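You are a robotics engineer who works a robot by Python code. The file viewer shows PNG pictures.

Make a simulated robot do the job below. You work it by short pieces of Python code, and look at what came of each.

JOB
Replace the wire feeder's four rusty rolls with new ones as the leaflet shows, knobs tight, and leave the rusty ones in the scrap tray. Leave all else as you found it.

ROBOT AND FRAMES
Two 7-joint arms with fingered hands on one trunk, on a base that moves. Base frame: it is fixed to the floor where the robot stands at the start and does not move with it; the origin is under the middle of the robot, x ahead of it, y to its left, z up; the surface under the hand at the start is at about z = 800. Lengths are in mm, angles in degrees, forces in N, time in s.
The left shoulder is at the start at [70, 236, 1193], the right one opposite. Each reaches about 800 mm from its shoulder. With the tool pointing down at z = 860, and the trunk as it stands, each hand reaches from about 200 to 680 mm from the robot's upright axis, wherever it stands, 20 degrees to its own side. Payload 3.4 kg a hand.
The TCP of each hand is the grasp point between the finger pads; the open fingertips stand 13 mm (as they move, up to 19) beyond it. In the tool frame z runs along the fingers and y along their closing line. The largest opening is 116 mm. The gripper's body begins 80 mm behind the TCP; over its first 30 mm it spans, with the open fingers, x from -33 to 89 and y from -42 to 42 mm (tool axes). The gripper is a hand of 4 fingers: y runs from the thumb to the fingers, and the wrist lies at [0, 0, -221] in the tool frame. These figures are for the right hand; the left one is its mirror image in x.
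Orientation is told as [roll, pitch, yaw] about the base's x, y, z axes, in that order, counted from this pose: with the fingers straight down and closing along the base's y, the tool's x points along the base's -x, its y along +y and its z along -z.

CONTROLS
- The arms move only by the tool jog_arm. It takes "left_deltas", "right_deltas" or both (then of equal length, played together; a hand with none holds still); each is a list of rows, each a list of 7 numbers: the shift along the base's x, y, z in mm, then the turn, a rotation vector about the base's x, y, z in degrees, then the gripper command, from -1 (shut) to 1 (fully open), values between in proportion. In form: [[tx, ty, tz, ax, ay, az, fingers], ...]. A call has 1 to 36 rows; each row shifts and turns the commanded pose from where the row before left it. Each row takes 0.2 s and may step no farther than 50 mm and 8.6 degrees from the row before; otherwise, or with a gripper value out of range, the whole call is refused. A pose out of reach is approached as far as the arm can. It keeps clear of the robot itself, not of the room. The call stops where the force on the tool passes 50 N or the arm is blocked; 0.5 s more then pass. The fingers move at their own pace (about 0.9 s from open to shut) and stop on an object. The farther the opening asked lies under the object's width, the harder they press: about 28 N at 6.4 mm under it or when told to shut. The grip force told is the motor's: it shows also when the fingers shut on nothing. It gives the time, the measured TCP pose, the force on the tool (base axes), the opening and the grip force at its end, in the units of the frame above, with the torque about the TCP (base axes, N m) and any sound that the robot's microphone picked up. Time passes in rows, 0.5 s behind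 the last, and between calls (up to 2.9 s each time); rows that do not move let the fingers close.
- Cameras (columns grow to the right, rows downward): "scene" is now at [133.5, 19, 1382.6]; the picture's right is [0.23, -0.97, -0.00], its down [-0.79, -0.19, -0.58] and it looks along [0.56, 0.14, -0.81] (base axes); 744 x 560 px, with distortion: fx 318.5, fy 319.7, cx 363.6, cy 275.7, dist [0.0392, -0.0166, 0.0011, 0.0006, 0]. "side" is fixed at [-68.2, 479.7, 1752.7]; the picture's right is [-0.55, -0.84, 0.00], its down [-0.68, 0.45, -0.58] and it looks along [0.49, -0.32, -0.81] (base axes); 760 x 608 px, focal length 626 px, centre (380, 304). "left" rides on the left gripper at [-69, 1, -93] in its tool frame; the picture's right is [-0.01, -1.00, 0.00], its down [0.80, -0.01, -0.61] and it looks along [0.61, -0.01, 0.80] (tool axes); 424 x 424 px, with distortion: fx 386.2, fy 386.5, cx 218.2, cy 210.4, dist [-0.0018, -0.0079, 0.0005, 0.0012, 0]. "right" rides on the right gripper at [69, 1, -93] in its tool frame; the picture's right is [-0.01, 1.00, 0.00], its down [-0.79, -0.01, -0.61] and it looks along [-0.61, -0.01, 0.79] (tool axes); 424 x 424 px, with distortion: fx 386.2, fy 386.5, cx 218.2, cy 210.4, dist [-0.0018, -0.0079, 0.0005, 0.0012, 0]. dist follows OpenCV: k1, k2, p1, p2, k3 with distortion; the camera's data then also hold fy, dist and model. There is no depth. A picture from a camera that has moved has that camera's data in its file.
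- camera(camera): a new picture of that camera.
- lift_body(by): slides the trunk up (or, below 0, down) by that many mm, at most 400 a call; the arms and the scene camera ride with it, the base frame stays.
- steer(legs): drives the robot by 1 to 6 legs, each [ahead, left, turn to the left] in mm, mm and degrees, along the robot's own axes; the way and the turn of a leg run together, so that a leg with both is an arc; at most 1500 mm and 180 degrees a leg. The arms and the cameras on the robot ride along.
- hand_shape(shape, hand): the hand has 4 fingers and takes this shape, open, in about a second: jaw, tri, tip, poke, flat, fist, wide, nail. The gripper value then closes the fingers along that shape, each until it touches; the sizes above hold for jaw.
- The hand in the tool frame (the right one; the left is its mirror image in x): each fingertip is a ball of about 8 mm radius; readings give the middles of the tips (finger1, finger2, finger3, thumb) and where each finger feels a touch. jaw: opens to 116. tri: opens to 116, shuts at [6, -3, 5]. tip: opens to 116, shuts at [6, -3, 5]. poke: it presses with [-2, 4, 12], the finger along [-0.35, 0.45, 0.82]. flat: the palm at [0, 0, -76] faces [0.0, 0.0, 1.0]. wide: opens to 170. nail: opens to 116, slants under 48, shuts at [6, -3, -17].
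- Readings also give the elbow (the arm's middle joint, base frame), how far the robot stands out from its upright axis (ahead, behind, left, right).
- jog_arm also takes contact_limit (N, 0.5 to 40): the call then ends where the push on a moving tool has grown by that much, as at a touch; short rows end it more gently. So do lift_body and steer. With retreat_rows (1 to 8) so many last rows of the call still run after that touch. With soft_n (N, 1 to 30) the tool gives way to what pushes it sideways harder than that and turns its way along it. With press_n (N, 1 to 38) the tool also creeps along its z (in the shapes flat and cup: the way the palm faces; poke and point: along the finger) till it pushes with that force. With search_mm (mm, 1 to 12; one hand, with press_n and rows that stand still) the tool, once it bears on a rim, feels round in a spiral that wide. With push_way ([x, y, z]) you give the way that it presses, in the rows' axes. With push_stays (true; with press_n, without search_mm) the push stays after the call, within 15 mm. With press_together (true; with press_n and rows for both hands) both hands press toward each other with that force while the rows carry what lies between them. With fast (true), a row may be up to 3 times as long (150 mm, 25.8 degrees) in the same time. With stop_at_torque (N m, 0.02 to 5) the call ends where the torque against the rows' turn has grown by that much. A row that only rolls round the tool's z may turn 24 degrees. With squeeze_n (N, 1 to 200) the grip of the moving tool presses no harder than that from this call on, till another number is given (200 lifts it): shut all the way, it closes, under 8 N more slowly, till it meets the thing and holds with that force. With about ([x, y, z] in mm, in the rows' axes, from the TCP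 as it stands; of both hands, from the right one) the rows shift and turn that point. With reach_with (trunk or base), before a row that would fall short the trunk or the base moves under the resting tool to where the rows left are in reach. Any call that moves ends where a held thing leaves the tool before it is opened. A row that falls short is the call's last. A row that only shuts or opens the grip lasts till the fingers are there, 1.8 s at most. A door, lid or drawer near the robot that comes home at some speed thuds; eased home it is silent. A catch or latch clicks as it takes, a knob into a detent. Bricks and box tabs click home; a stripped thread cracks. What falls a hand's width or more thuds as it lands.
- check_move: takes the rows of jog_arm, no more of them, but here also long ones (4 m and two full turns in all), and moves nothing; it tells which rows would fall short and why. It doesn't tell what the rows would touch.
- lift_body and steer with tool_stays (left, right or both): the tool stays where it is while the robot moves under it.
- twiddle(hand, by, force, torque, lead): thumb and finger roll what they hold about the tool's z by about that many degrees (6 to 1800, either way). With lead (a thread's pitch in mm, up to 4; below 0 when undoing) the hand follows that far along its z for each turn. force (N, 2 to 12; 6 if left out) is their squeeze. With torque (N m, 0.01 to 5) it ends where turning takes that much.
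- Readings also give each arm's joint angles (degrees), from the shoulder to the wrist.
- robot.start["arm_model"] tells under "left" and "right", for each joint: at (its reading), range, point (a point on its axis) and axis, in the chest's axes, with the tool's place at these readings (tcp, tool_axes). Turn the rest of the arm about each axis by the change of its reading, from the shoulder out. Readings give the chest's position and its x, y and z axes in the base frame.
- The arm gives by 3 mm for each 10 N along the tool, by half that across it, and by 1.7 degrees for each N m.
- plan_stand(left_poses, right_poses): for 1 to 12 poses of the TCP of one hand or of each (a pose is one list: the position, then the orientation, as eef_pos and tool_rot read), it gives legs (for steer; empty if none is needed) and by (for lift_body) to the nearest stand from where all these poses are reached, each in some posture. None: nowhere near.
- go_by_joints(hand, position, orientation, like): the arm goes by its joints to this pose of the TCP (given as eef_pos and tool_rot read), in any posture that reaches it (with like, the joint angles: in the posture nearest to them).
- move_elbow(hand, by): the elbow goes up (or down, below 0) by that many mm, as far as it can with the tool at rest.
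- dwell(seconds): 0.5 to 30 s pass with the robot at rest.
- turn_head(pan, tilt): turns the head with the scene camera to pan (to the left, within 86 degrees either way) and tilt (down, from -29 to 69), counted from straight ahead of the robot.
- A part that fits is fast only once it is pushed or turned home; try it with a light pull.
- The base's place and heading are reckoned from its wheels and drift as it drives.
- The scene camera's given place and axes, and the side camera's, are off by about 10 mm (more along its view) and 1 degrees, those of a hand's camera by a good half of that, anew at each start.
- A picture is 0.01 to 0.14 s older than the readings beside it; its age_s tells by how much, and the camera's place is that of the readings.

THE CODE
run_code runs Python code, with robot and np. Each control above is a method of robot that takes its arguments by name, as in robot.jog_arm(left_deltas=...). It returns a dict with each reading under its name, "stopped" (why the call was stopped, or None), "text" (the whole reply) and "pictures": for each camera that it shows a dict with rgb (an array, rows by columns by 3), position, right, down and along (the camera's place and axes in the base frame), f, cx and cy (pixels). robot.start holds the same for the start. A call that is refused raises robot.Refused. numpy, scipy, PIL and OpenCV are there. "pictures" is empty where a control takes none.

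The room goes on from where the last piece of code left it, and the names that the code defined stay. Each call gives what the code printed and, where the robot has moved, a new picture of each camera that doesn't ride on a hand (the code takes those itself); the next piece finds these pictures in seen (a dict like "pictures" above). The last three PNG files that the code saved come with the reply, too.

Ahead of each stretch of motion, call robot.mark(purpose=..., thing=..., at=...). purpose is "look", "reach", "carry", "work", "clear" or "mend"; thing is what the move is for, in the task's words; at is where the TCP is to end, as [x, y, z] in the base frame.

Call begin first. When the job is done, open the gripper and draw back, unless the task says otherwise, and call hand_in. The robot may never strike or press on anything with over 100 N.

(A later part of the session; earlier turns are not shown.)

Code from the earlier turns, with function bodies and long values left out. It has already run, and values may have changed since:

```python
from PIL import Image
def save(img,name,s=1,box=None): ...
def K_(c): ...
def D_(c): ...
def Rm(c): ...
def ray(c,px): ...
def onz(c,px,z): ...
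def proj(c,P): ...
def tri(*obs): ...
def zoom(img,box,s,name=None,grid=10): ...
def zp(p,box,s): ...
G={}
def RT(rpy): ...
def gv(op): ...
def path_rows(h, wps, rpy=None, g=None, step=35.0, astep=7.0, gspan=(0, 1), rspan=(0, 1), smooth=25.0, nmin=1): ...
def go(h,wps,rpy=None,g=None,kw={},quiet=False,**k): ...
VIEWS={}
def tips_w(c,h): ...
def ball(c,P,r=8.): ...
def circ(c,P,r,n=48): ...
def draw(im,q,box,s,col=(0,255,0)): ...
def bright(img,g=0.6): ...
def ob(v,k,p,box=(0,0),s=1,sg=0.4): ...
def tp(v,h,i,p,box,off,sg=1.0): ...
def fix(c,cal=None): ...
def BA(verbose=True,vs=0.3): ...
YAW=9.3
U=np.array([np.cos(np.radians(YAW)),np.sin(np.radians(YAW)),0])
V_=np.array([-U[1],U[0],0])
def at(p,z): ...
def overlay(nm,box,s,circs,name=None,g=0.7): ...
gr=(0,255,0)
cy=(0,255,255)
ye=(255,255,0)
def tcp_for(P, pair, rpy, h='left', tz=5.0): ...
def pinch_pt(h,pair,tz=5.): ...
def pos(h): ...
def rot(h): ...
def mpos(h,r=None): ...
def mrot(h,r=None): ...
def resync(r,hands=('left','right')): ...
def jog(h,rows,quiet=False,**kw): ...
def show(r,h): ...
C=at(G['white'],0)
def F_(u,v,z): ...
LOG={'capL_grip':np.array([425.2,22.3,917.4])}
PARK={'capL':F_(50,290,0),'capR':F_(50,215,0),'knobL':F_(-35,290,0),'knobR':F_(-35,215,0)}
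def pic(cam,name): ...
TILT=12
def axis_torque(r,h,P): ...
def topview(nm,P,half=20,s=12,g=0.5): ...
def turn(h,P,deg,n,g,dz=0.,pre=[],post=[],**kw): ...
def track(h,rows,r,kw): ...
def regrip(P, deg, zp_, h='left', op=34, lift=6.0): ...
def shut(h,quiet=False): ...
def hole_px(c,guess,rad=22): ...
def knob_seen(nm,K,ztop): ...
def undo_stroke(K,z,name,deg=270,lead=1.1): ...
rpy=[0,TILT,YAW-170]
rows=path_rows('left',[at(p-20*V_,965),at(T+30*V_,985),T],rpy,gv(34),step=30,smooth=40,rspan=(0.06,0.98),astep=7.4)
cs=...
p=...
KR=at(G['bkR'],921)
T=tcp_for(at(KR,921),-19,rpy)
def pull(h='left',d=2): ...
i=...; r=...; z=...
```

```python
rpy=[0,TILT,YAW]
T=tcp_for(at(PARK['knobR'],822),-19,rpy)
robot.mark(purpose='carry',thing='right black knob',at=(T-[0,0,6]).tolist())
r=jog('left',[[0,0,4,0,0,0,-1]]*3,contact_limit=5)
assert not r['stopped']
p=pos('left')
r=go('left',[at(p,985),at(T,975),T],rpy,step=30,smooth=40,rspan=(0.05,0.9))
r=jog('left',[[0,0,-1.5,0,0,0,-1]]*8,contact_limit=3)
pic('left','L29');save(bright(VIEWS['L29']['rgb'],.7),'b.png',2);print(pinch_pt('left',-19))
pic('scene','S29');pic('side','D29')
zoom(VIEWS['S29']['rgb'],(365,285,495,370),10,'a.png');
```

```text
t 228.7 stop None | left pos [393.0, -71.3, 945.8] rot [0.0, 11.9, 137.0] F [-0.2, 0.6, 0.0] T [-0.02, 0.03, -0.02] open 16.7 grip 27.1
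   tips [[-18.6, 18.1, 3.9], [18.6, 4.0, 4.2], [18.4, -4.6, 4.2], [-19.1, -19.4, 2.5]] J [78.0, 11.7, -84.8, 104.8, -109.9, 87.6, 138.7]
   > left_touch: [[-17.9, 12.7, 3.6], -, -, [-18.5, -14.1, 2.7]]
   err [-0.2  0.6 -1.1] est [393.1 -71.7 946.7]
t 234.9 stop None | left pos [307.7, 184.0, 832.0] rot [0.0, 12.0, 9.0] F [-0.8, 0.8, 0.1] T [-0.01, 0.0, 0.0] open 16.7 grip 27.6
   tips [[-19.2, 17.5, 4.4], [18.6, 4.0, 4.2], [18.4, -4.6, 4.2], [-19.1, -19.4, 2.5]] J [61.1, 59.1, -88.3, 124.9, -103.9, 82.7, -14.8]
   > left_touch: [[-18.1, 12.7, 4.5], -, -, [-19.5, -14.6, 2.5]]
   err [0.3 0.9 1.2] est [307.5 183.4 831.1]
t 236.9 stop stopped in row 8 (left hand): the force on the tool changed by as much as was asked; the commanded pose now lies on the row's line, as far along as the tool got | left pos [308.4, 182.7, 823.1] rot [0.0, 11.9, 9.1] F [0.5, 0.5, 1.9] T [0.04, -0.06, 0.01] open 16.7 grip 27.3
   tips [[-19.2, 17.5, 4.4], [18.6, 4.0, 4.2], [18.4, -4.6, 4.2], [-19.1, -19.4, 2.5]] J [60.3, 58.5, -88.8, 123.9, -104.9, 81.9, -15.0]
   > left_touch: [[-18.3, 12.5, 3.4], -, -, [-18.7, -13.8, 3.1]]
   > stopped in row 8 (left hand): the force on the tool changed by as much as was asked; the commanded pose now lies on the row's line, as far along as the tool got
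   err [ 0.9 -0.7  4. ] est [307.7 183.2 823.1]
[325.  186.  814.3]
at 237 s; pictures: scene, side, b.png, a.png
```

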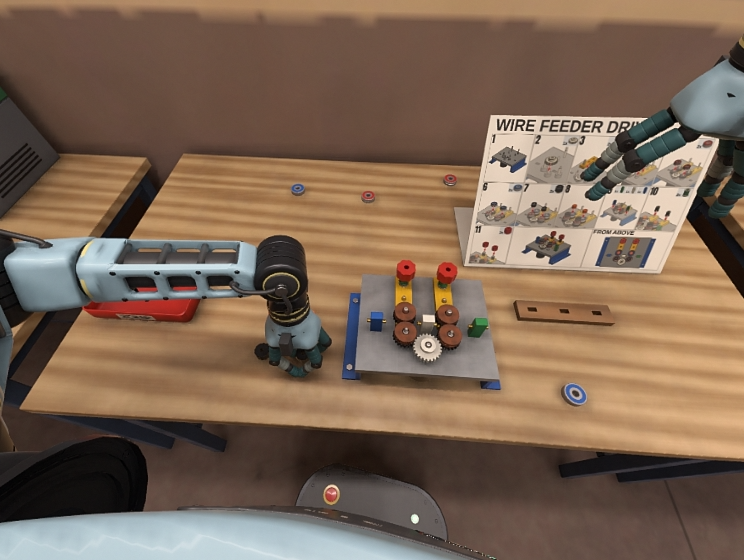

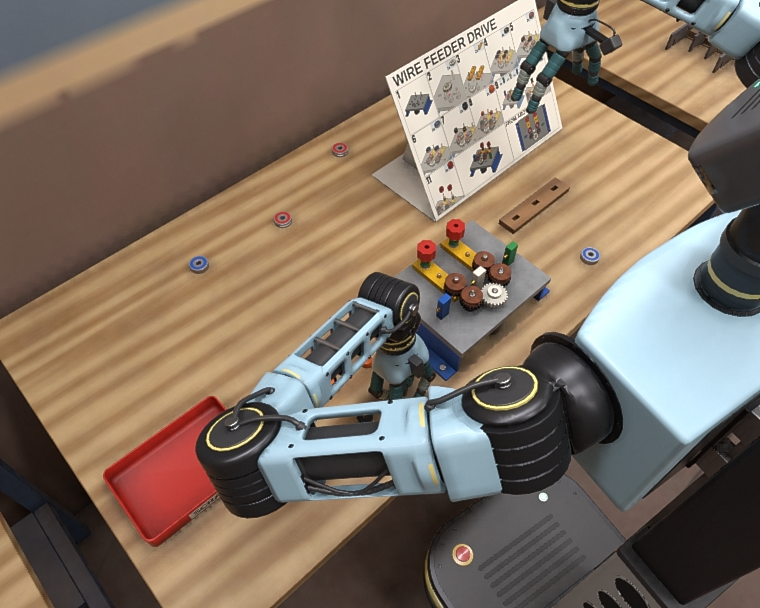

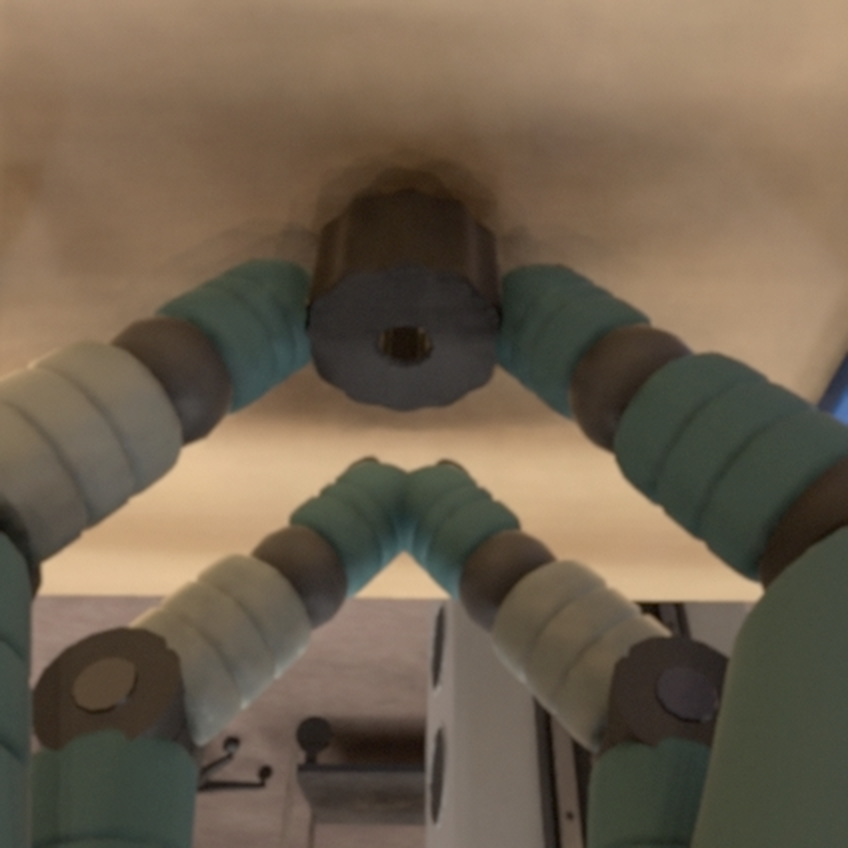

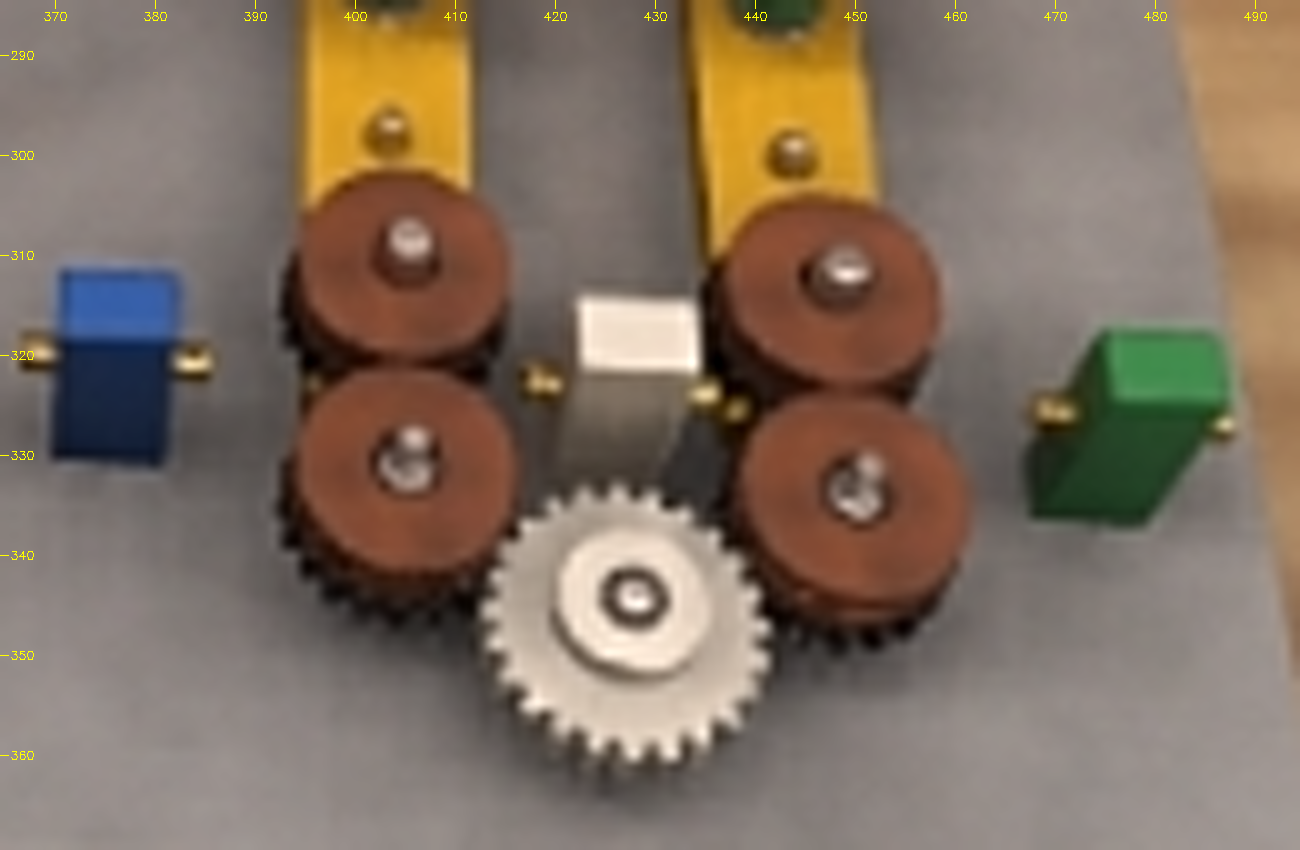

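```python
LOG['knobR_park']=pinch_pt('left',-19)
cs=[]
for k in ('bkL','bkR','orL','orR'): cs+=[(at(G[k],905),17.5,cy),(at(G[k],893),17.5,ye),(at(G[k],893),20.5,(255,0,255)),(at(G[k],905),5,gr),(at(G[k],913),2.5,gr)]
cs+=[(at(G['gear'],900),11.5,gr),(at(G['gear'],893),11.5,gr),(at(G['gear'],893),23,cy)]
overlay('L22',(0,0,290,130),6,cs,'a.png')
overlay('L25',(130,0,424,200),6,cs,'b.png')
overlay('L17',(0,0,300,160),6,cs,'c.png');
```

```text
at 237 s; pictures: a.png, b.png, c.png
```

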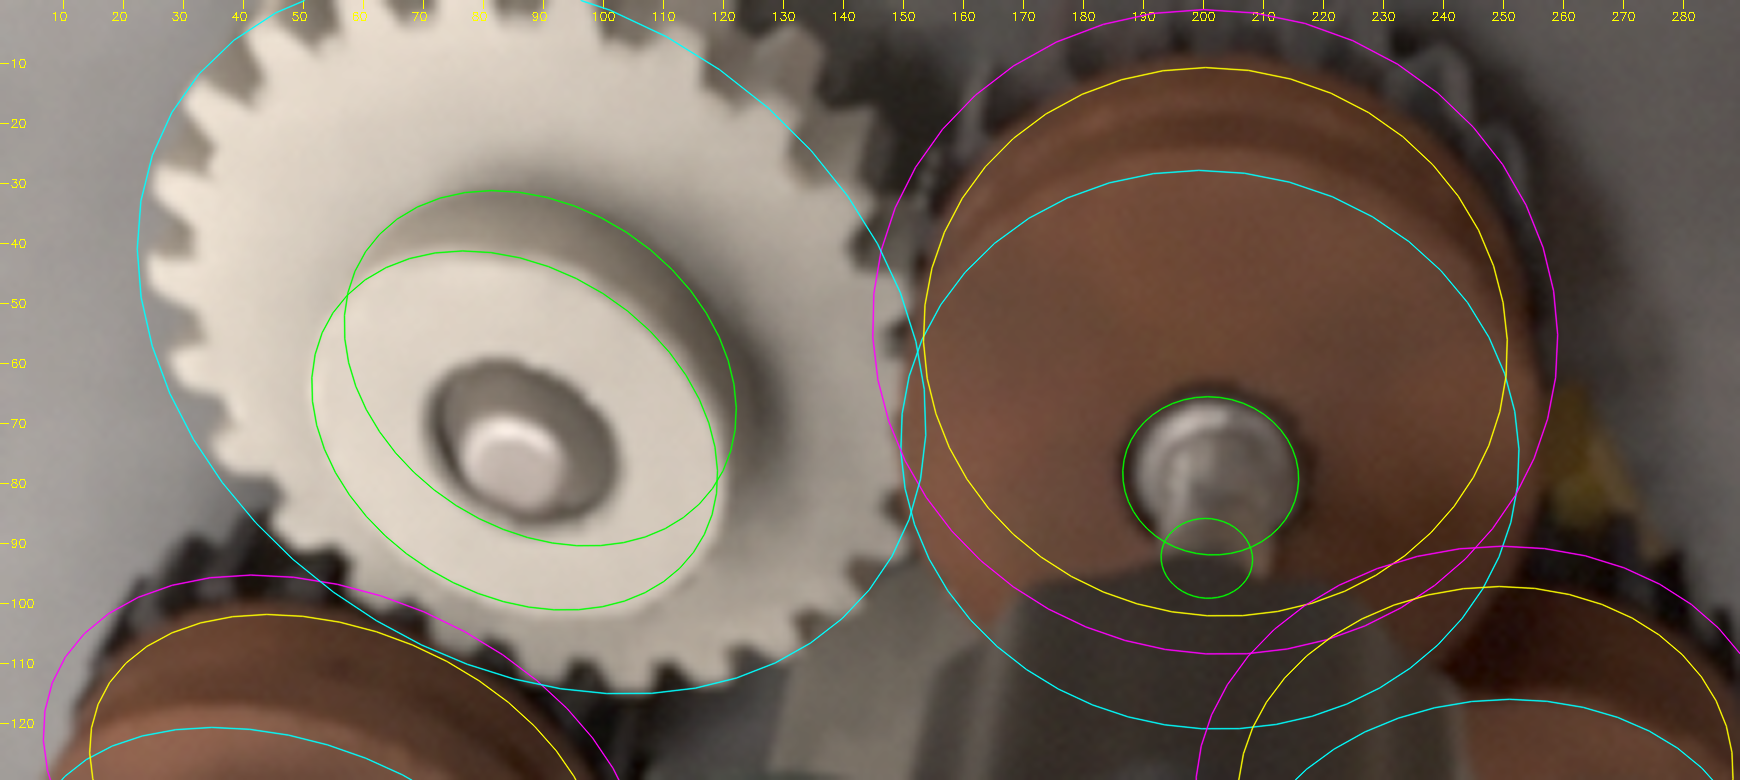

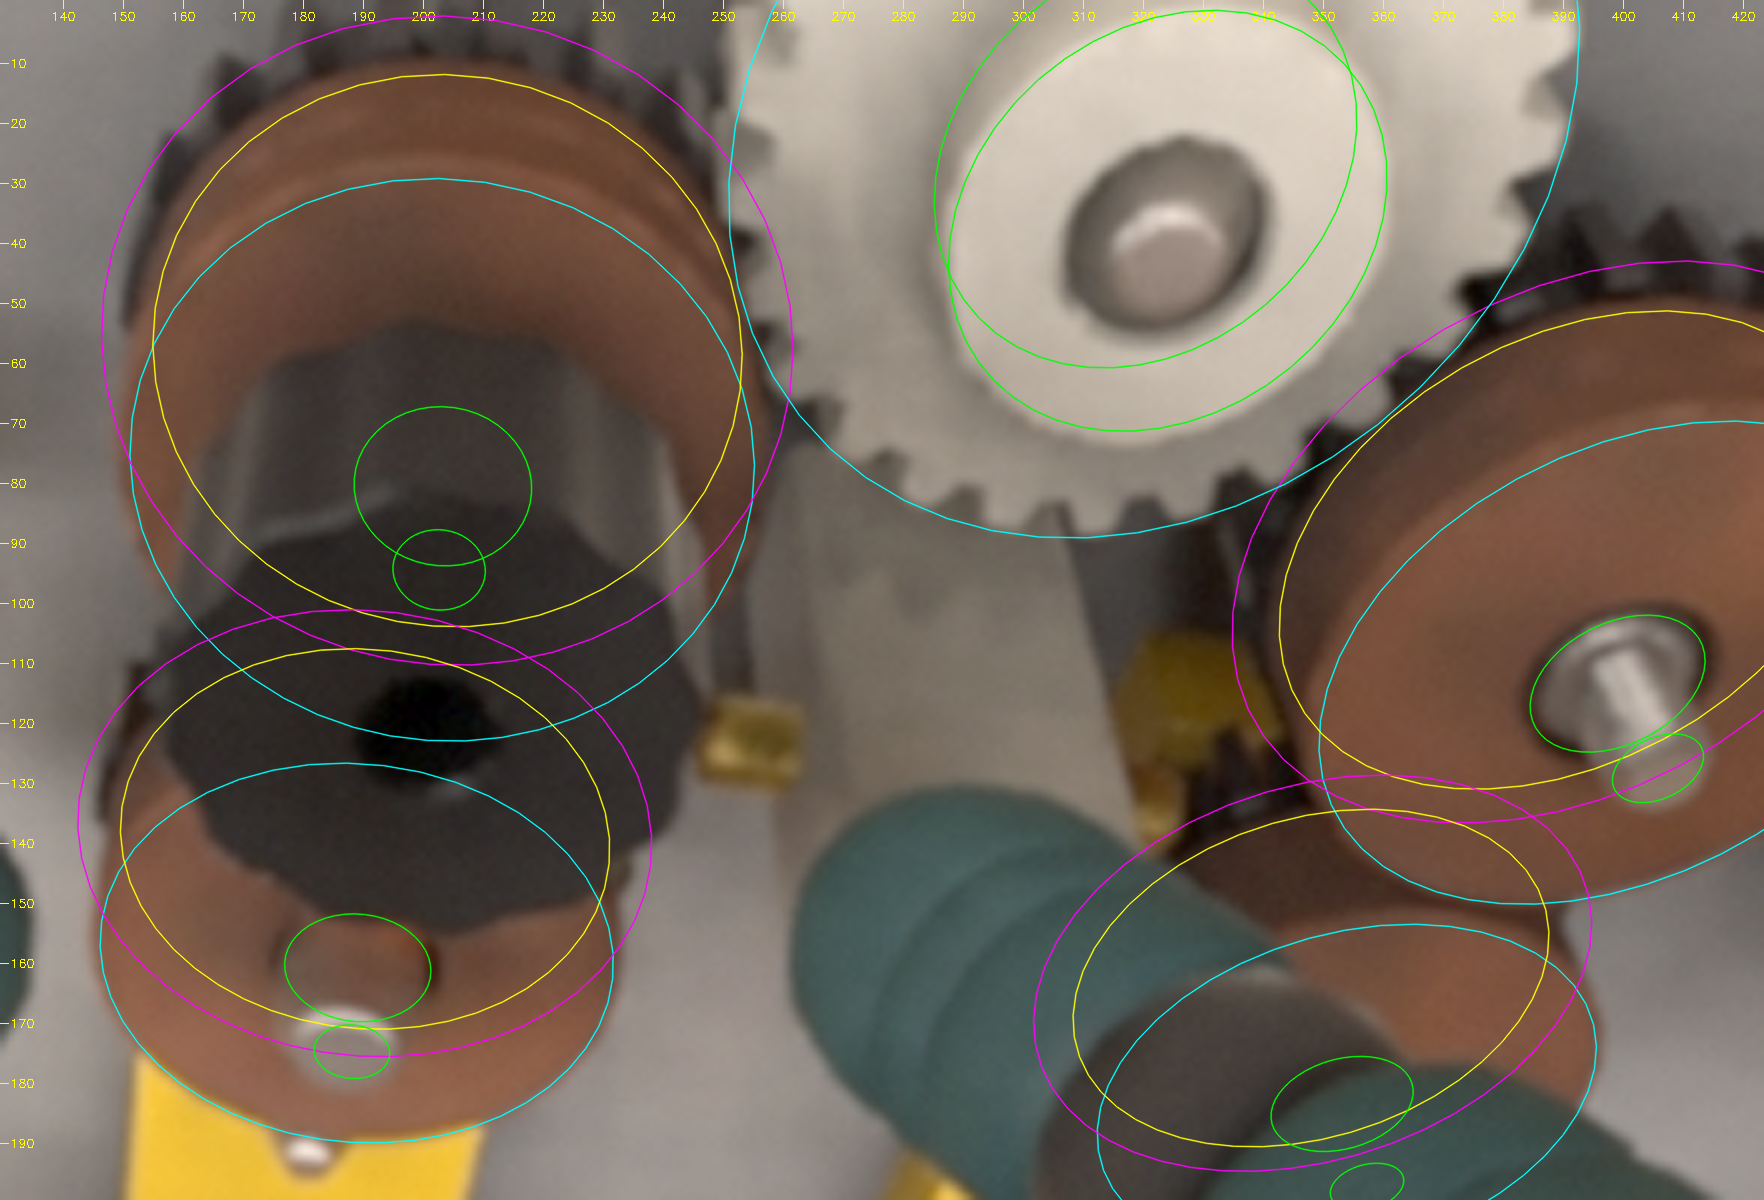

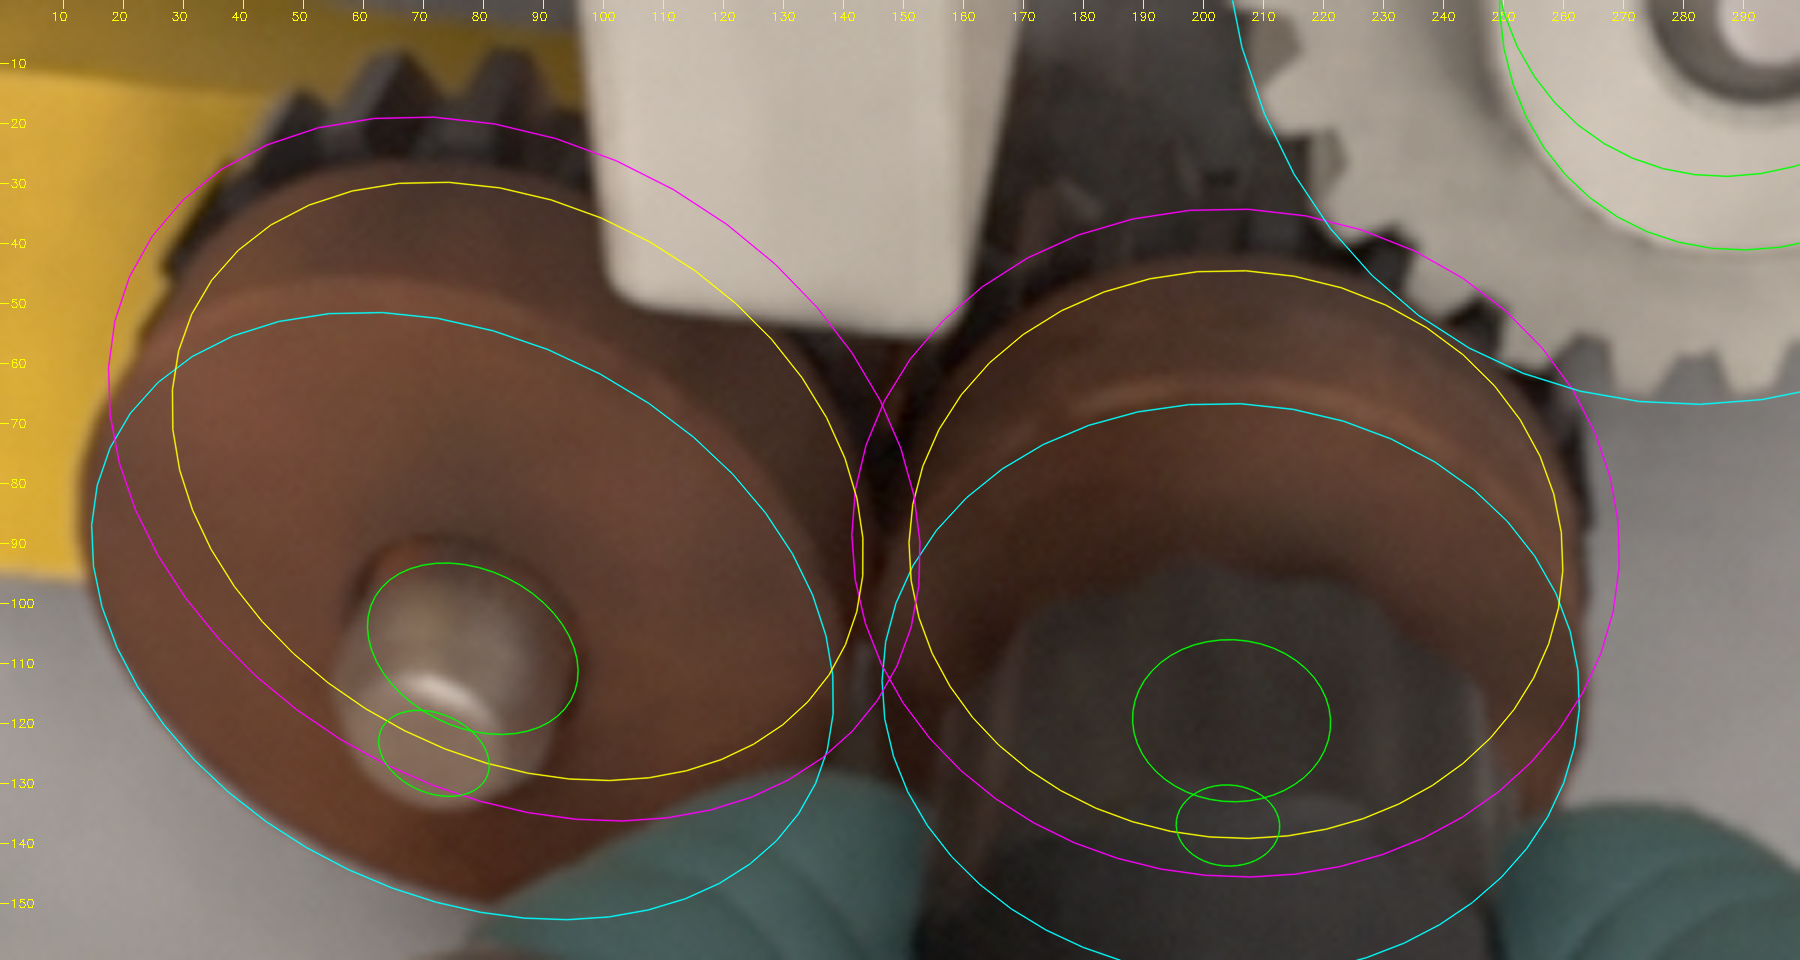

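```python
a=zoom(VIEWS['S0']['rgb'],(70,240,230,335),6);b=zoom(VIEWS['D0']['rgb'],(95,385,275,555),5)
H=max(a.shape[0],b.shape[0]);pad=lambda m:np.vstack([m,np.zeros((H-m.shape[0],m.shape[1],3),np.uint8)])
Image.fromarray(np.hstack([pad(a),pad(b)])).save('a.png')
for nm,p,q in [('FL',(120,254),(104,473)),('FR',(211,258),(215,397)),('NR',(190,317),(261,455)),('NL',(83,310),(152,541))]:
    P,e=tri((fix(VIEWS['S0']),p),(fix(VIEWS['D0']),q));print(nm,P,e,(P-C)@U,(P-C)@V_)
```

```text
FL [447.2 642.4 828.8] [0.6, 0.6] 159.62935561096128 645.5984296056669
FR [478.5 448.1 826.4] [4.4, 4.4] 159.15474382788278 448.8686768974838
NR [350.4 429.7 809.5] [0.4, 0.4] 29.741660379069373 451.3992923596479
NL [310.5 617.7 832.4] [0.1, 0.1] 20.718108381391765 643.3618055559967
at 237 s; pictures: a.png
```

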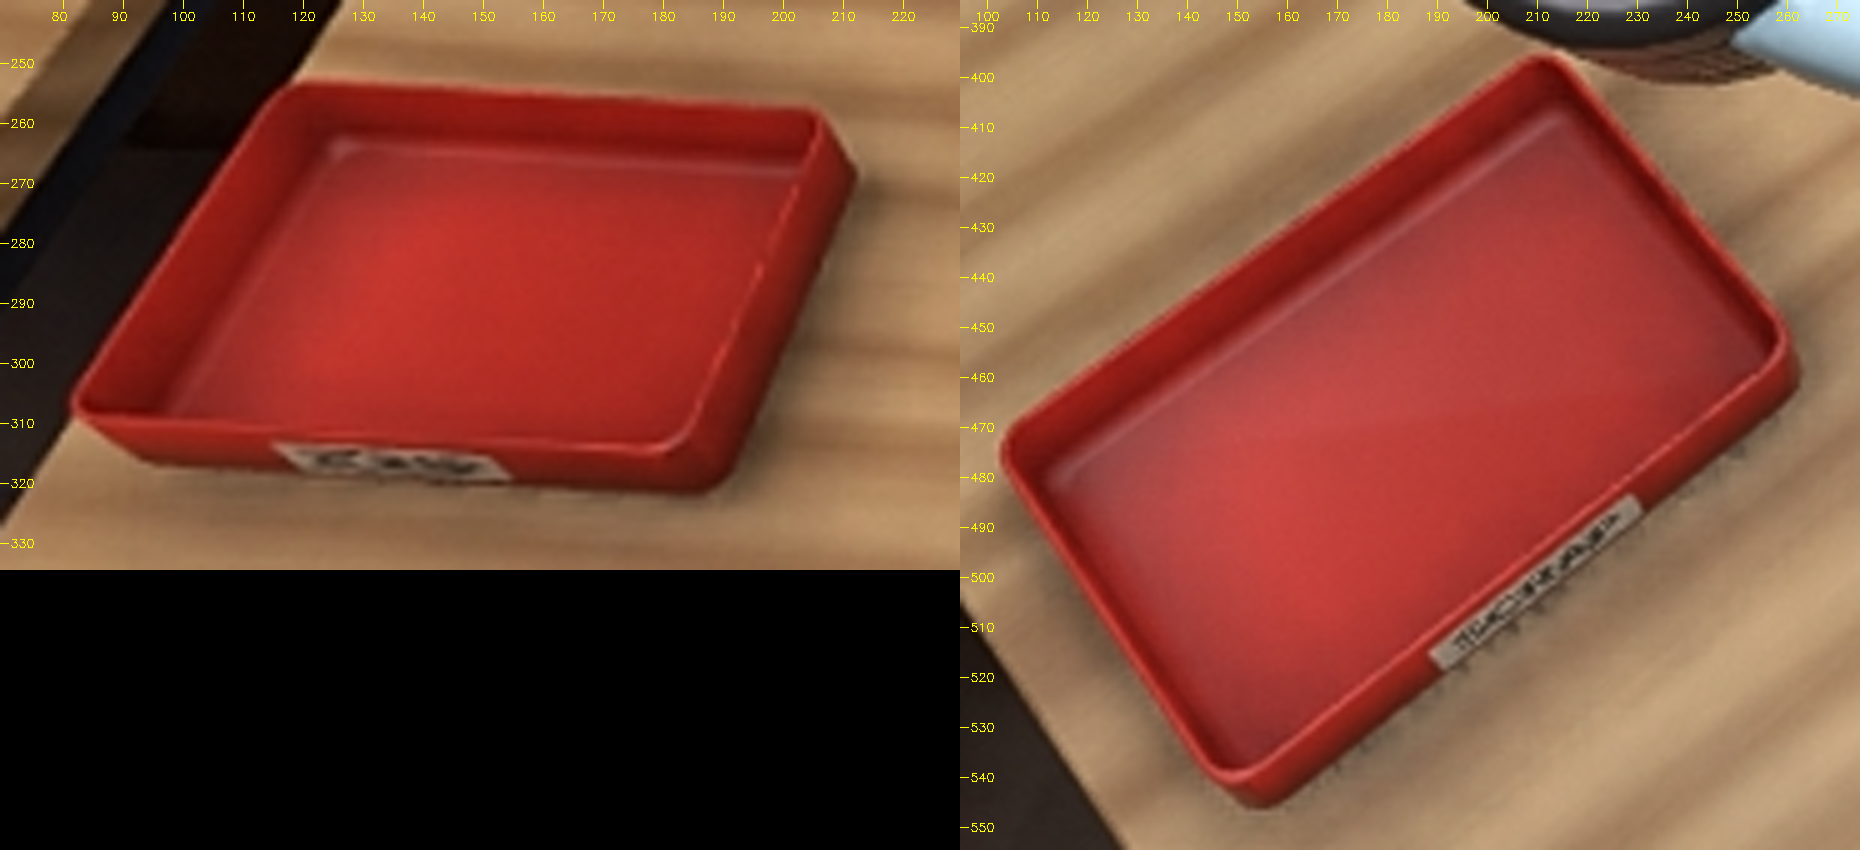

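```python
TR=[]
for nm,p,q in [('FL',(288,88),(48,445)),('FR',(818,112),(588,58)),('NR',(685,440),(825,345)),('NL',(76,408),(268,778))]:
    P,e=tri((fix(VIEWS['S0']),zp(p,(70,240),6)),(fix(VIEWS['D0']),zp(q,(95,385),5)));print(nm,P,e,(P-C)@U,(P-C)@V_);TR.append(P)
TRC=np.mean(TR,0);print(TRC)
robot.mark(purpose='clear',thing='right black knob',at=(pos('left')+[0,0,28]).tolist())
r=jog('left',[[0,0,0,0,0,0,gv(34)]],quiet=True)
r=jog('left',[[0,0,10,0,0,0,gv(34)],[0,0,18,0,0,0,gv(34)]],quiet=True)
pic('left','L30')
rpy=[0,0,YAW]
T=tcp_for(at(G['orL'],928),19,rpy)
robot.mark(purpose='reach',thing='left rear rusty roll',at=(T-[0,0,29]).tolist())
p=pos('left')
r=go('left',[at(p-10*V_,955),at(T+20*V_,975),T],rpy,gv(43),step=32,smooth=40)
pic('left','L31')
cs=[]
for k in ('bkL','bkR','orL','orR'): cs+=[(at(G[k],904.5),18,cy),(at(G[k],913),2.5,gr)]
overlay('L31',(0,60,424,400),3,cs,'a.png');
```

```text
FL [443.  641.5 834. ] [0.2, 0.2] 155.36995303084686 645.4455548688582
FR [473.  451.9 836.5] [1.3, 1.3] 154.3161594669261 453.4938956441734
NR [346.7 431.6 829.4] [1.2, 1.2] 26.35361340099873 453.90357093714874
NL [314.3 621.7 833.6] [0.0, 0.0] 25.11930880449498 646.6836378834861
[394.2 536.7 833.4]
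t 242.2 stop None | left pos [424.8, 20.5, 933.2] rot [0.2, 0.2, 9.2] F [0.6, 0.1, -0.4] T [0.01, -0.02, -0.03] open 42.4 grip 0.2
   tips [[-19.7, 29.1, 4.9], [19.0, 28.3, 4.6], [19.1, -28.9, 3.8], [-19.3, -28.5, 4.9]] J [78.0, 21.9, -83.5, 100.7, -100.5, 94.1, -3.1]
   err [ 0.1 -0.6  0.2] est [424.7  20.9 933. ]
at 242 s; pictures: scene, side, a.png
```

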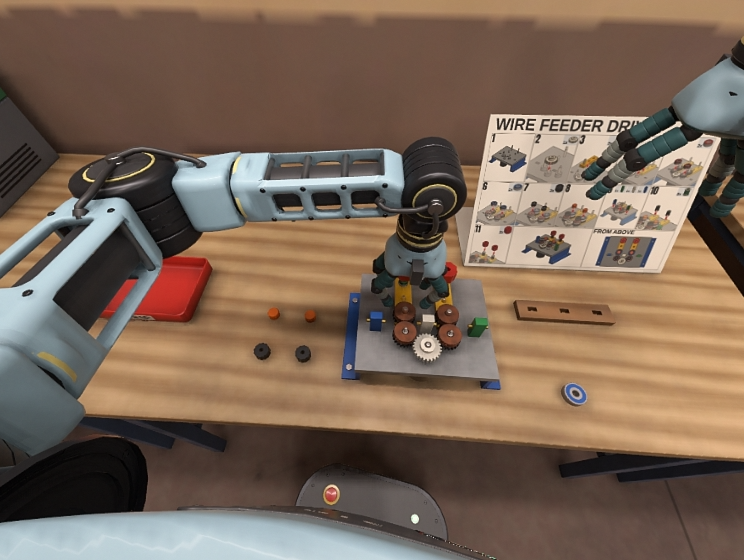

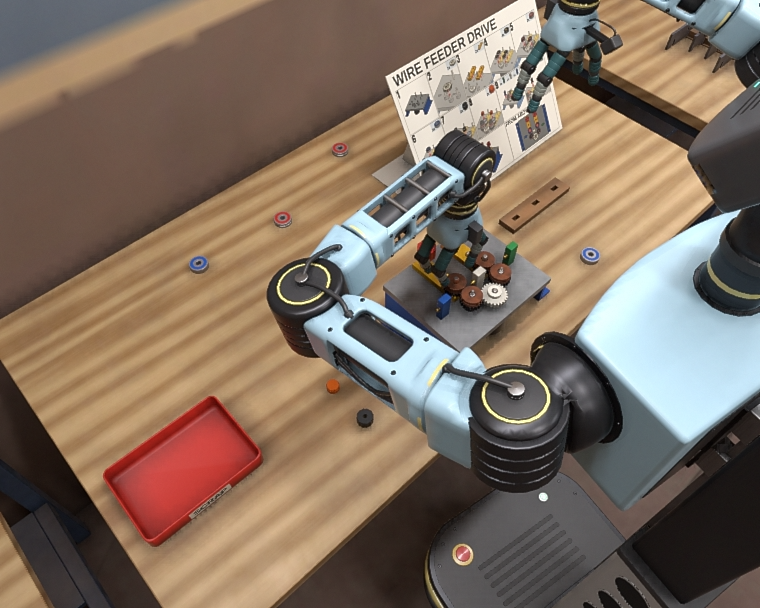

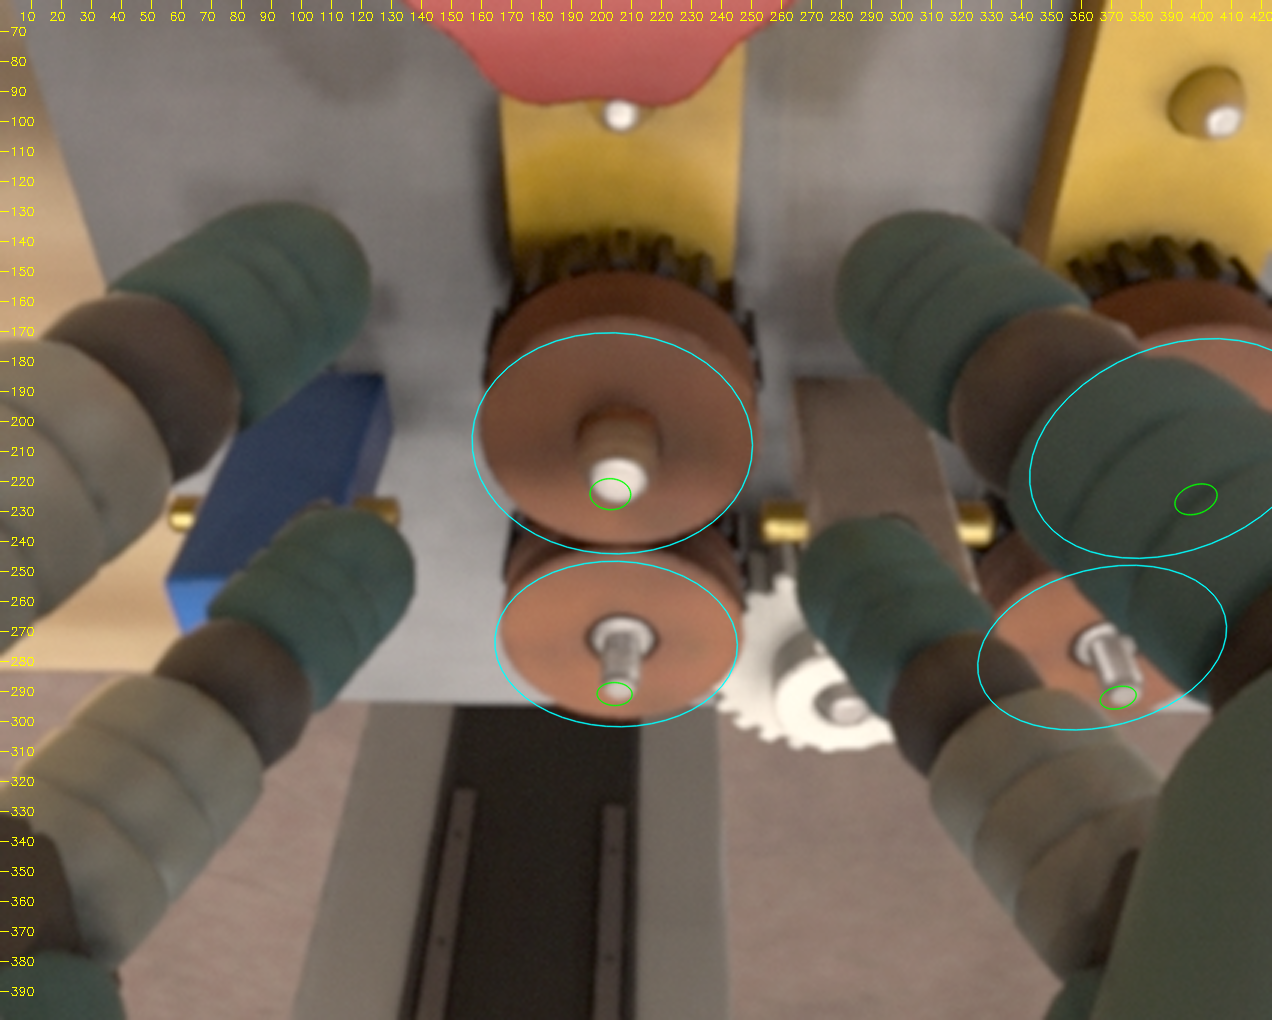

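```python
T=tcp_for(at(G['orL'],898.7)+0.6*U-0.5*V_,19,rpy)
r=go('left',[T],rpy,step=10,kw=dict(contact_limit=5))
pic('left','L32')
if not r['stopped']:
    r=shut('left')
    LOG['pL_grip']=pos('left');pic('left','L33')
    robot.mark(purpose='work',thing='left rear rusty roll',at=(pos('left')+[0,0,24]).tolist())
    r=jog('left',[[0,0,2,0,0,0,-1]]*2+[[0,0,4,0,0,0,-1]]*5,contact_limit=12)
pic('left','L34')
save(bright(np.hstack([VIEWS[k]['rgb'] for k in ('L32','L33','L34') if k in VIEWS]),.7),'a.png',1.5)
```

```text
t 243.9 stop None | left pos [423.8, 21.1, 904.3] rot [0.3, 0.3, 9.2] F [0.7, -0.1, 1.0] T [0.0, 0.0, 0.02] open 42.4 grip 0.2
   tips [[-19.7, 29.1, 4.9], [19.0, 28.3, 4.6], [19.1, -28.9, 3.8], [-19.3, -28.5, 4.9]] J [75.5, 21.9, -85.8, 99.5, -103.4, 91.1, -3.8]
   err [-1.6  0.4  0.6] est [425.   20.8 903.9]
t 249.2 stop None | left pos [423.9, 21.1, 904.1] rot [0.2, 0.2, 9.2] F [-0.1, -0.3, -0.8] T [0.0, 0.04, -0.01] open 9.0 grip 27.9
   tips [[-18.2, 3.5, 3.9], [19.2, 22.5, 4.8], [18.5, -23.5, 3.4], [-19.0, -5.2, 3.1]] J [75.5, 21.9, -85.9, 99.5, -103.5, 91.1, -3.8]
   > left_mean force: [-0.03, -0.02, -0.5]
   > left_touch: [-, [19.3, 17.2, 4.7], [18.3, -19.3, 3.3], -]
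   > right_mean force: [-0.02, 0.1, 0.01]
t 251.3 stop None | left pos [426.0, 20.4, 927.8] rot [0.2, 0.2, 9.2] F [-0.2, -0.1, -0.7] T [-0.02, -0.04, 0.02] open 9.0 grip 28.3
   tips [[-18.2, 3.5, 3.9], [18.7, 20.7, 5.3], [18.5, -23.5, 3.4], [-19.0, -5.2, 3.1]] J [77.6, 21.7, -84.0, 100.0, -101.1, 93.5, -3.5]
   > left_touch: [-, [19.0, 16.8, 5.1], [17.6, -19.4, 3.4], -]
   err [ 1.3 -0.5 -0.1] est [425.   20.8 927.9]
at 251 s; pictures: scene, side, a.png
```

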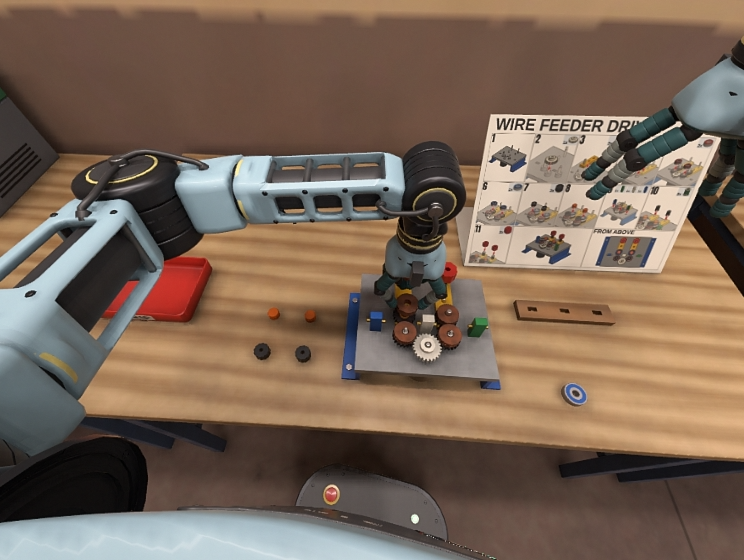

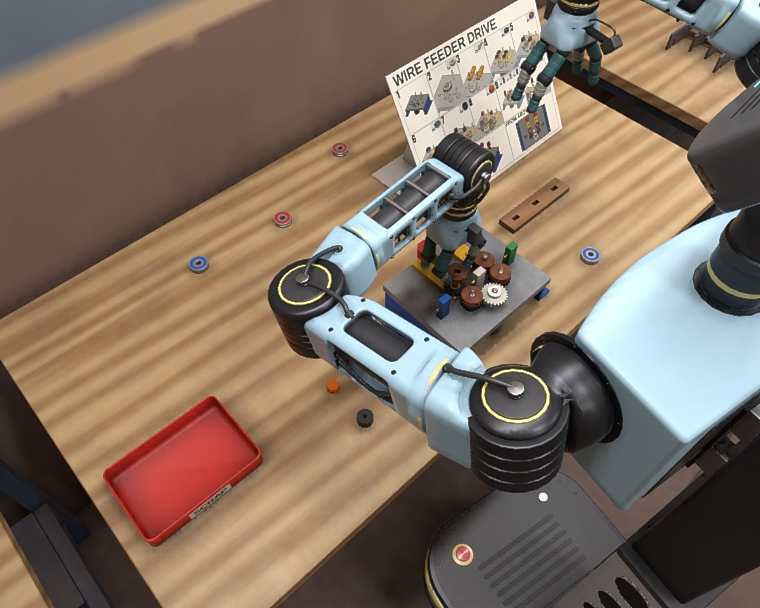

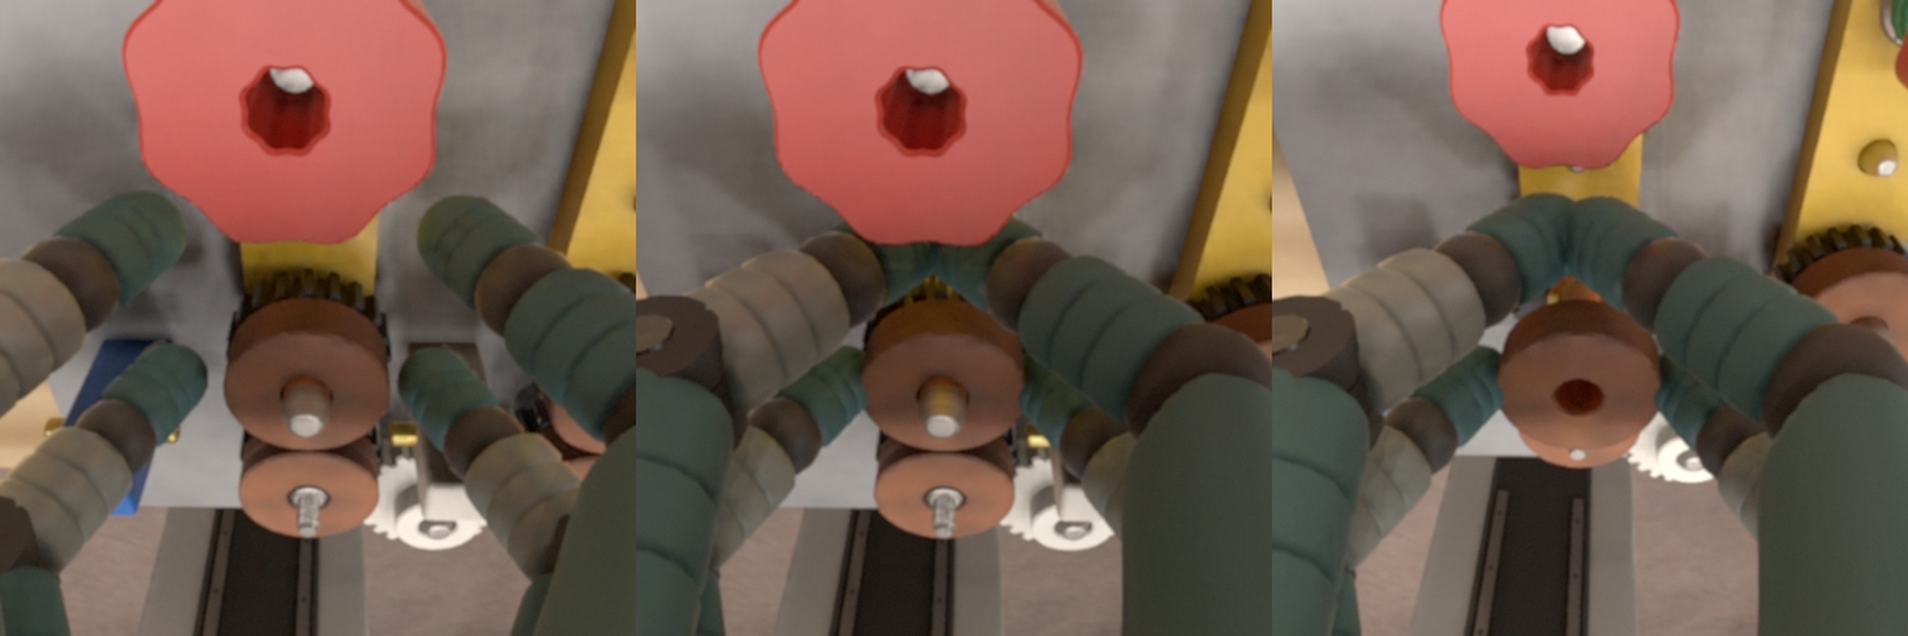

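```python
def tray_pt(a,b,z): return at(TRC+a*U+b*V_,z)
T=tcp_for(tray_pt(-33,33,819),19,rpy);print(T)
robot.mark(purpose='carry',thing='left rear rusty roll',at=(T-[0,0,8]).tolist())
p=pos('left')
r=go('left',[at(p,975),at(T,935),T],rpy,step=36,smooth=45)
pic('left','L35')
r=jog('left',[[0,0,-2,0,0,0,-1]]*7,contact_limit=3)
pic('left','L36')
save(bright(np.hstack([VIEWS[k]['rgb'] for k in ('L35','L36')]),.7),'a.png',1.5)
pic('scene','S36')
zoom(VIEWS['S36']['rgb'],(365,285,495,370),10,'b.png');
```

```text
[375.1 567.  824. ]
t 256.9 stop None | left pos [378.2, 568.3, 824.8] rot [-0.1, -0.2, 9.1] F [0.6, -0.5, -0.7] T [0.01, -0.03, 0.02] open 8.6 grip 28.4
   tips [[-18.2, 3.5, 3.9], [19.5, 20.9, 4.2], [18.5, -23.5, 3.4], [-19.0, -5.2, 3.1]] J [56.5, 87.8, -81.8, 81.9, -87.4, 64.5, -87.5]
   > left_touch: [-, [19.1, 17.6, 3.7], [18.8, -19.3, 3.9], -]
   err [3.1 1.3 0.8] est [375.9 567.3 824.2]
t 258.6 stop stopped in row 6 (left hand): the force on the tool changed by as much as was asked; the commanded pose now lies on the row's line, as far along as the tool got | left pos [376.3, 567.5, 817.7] rot [-0.1, -0.3, 9.1] F [-0.3, -1.1, -0.4] T [-0.01, -0.03, -0.03] open 8.6 grip 27.8
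   tips [[-18.2, 3.5, 3.9], [19.5, 20.9, 4.2], [18.5, -23.5, 3.4], [-19.0, -5.2, 3.1]] J [55.8, 87.6, -82.1, 81.8, -87.3, 63.5, -87.5]
   > left_touch: [-, [19.1, 17.0, 4.2], [17.5, -18.5, 3.1], -]
   > stopped in row 6 (left hand): the force on the tool changed by as much as was asked; the commanded pose now lies on the row's line, as far along as the tool got
   err [0.4 0.2 7.5] est [376.  567.4 817.7]
at 259 s; pictures: scene, side, a.png, b.png
```

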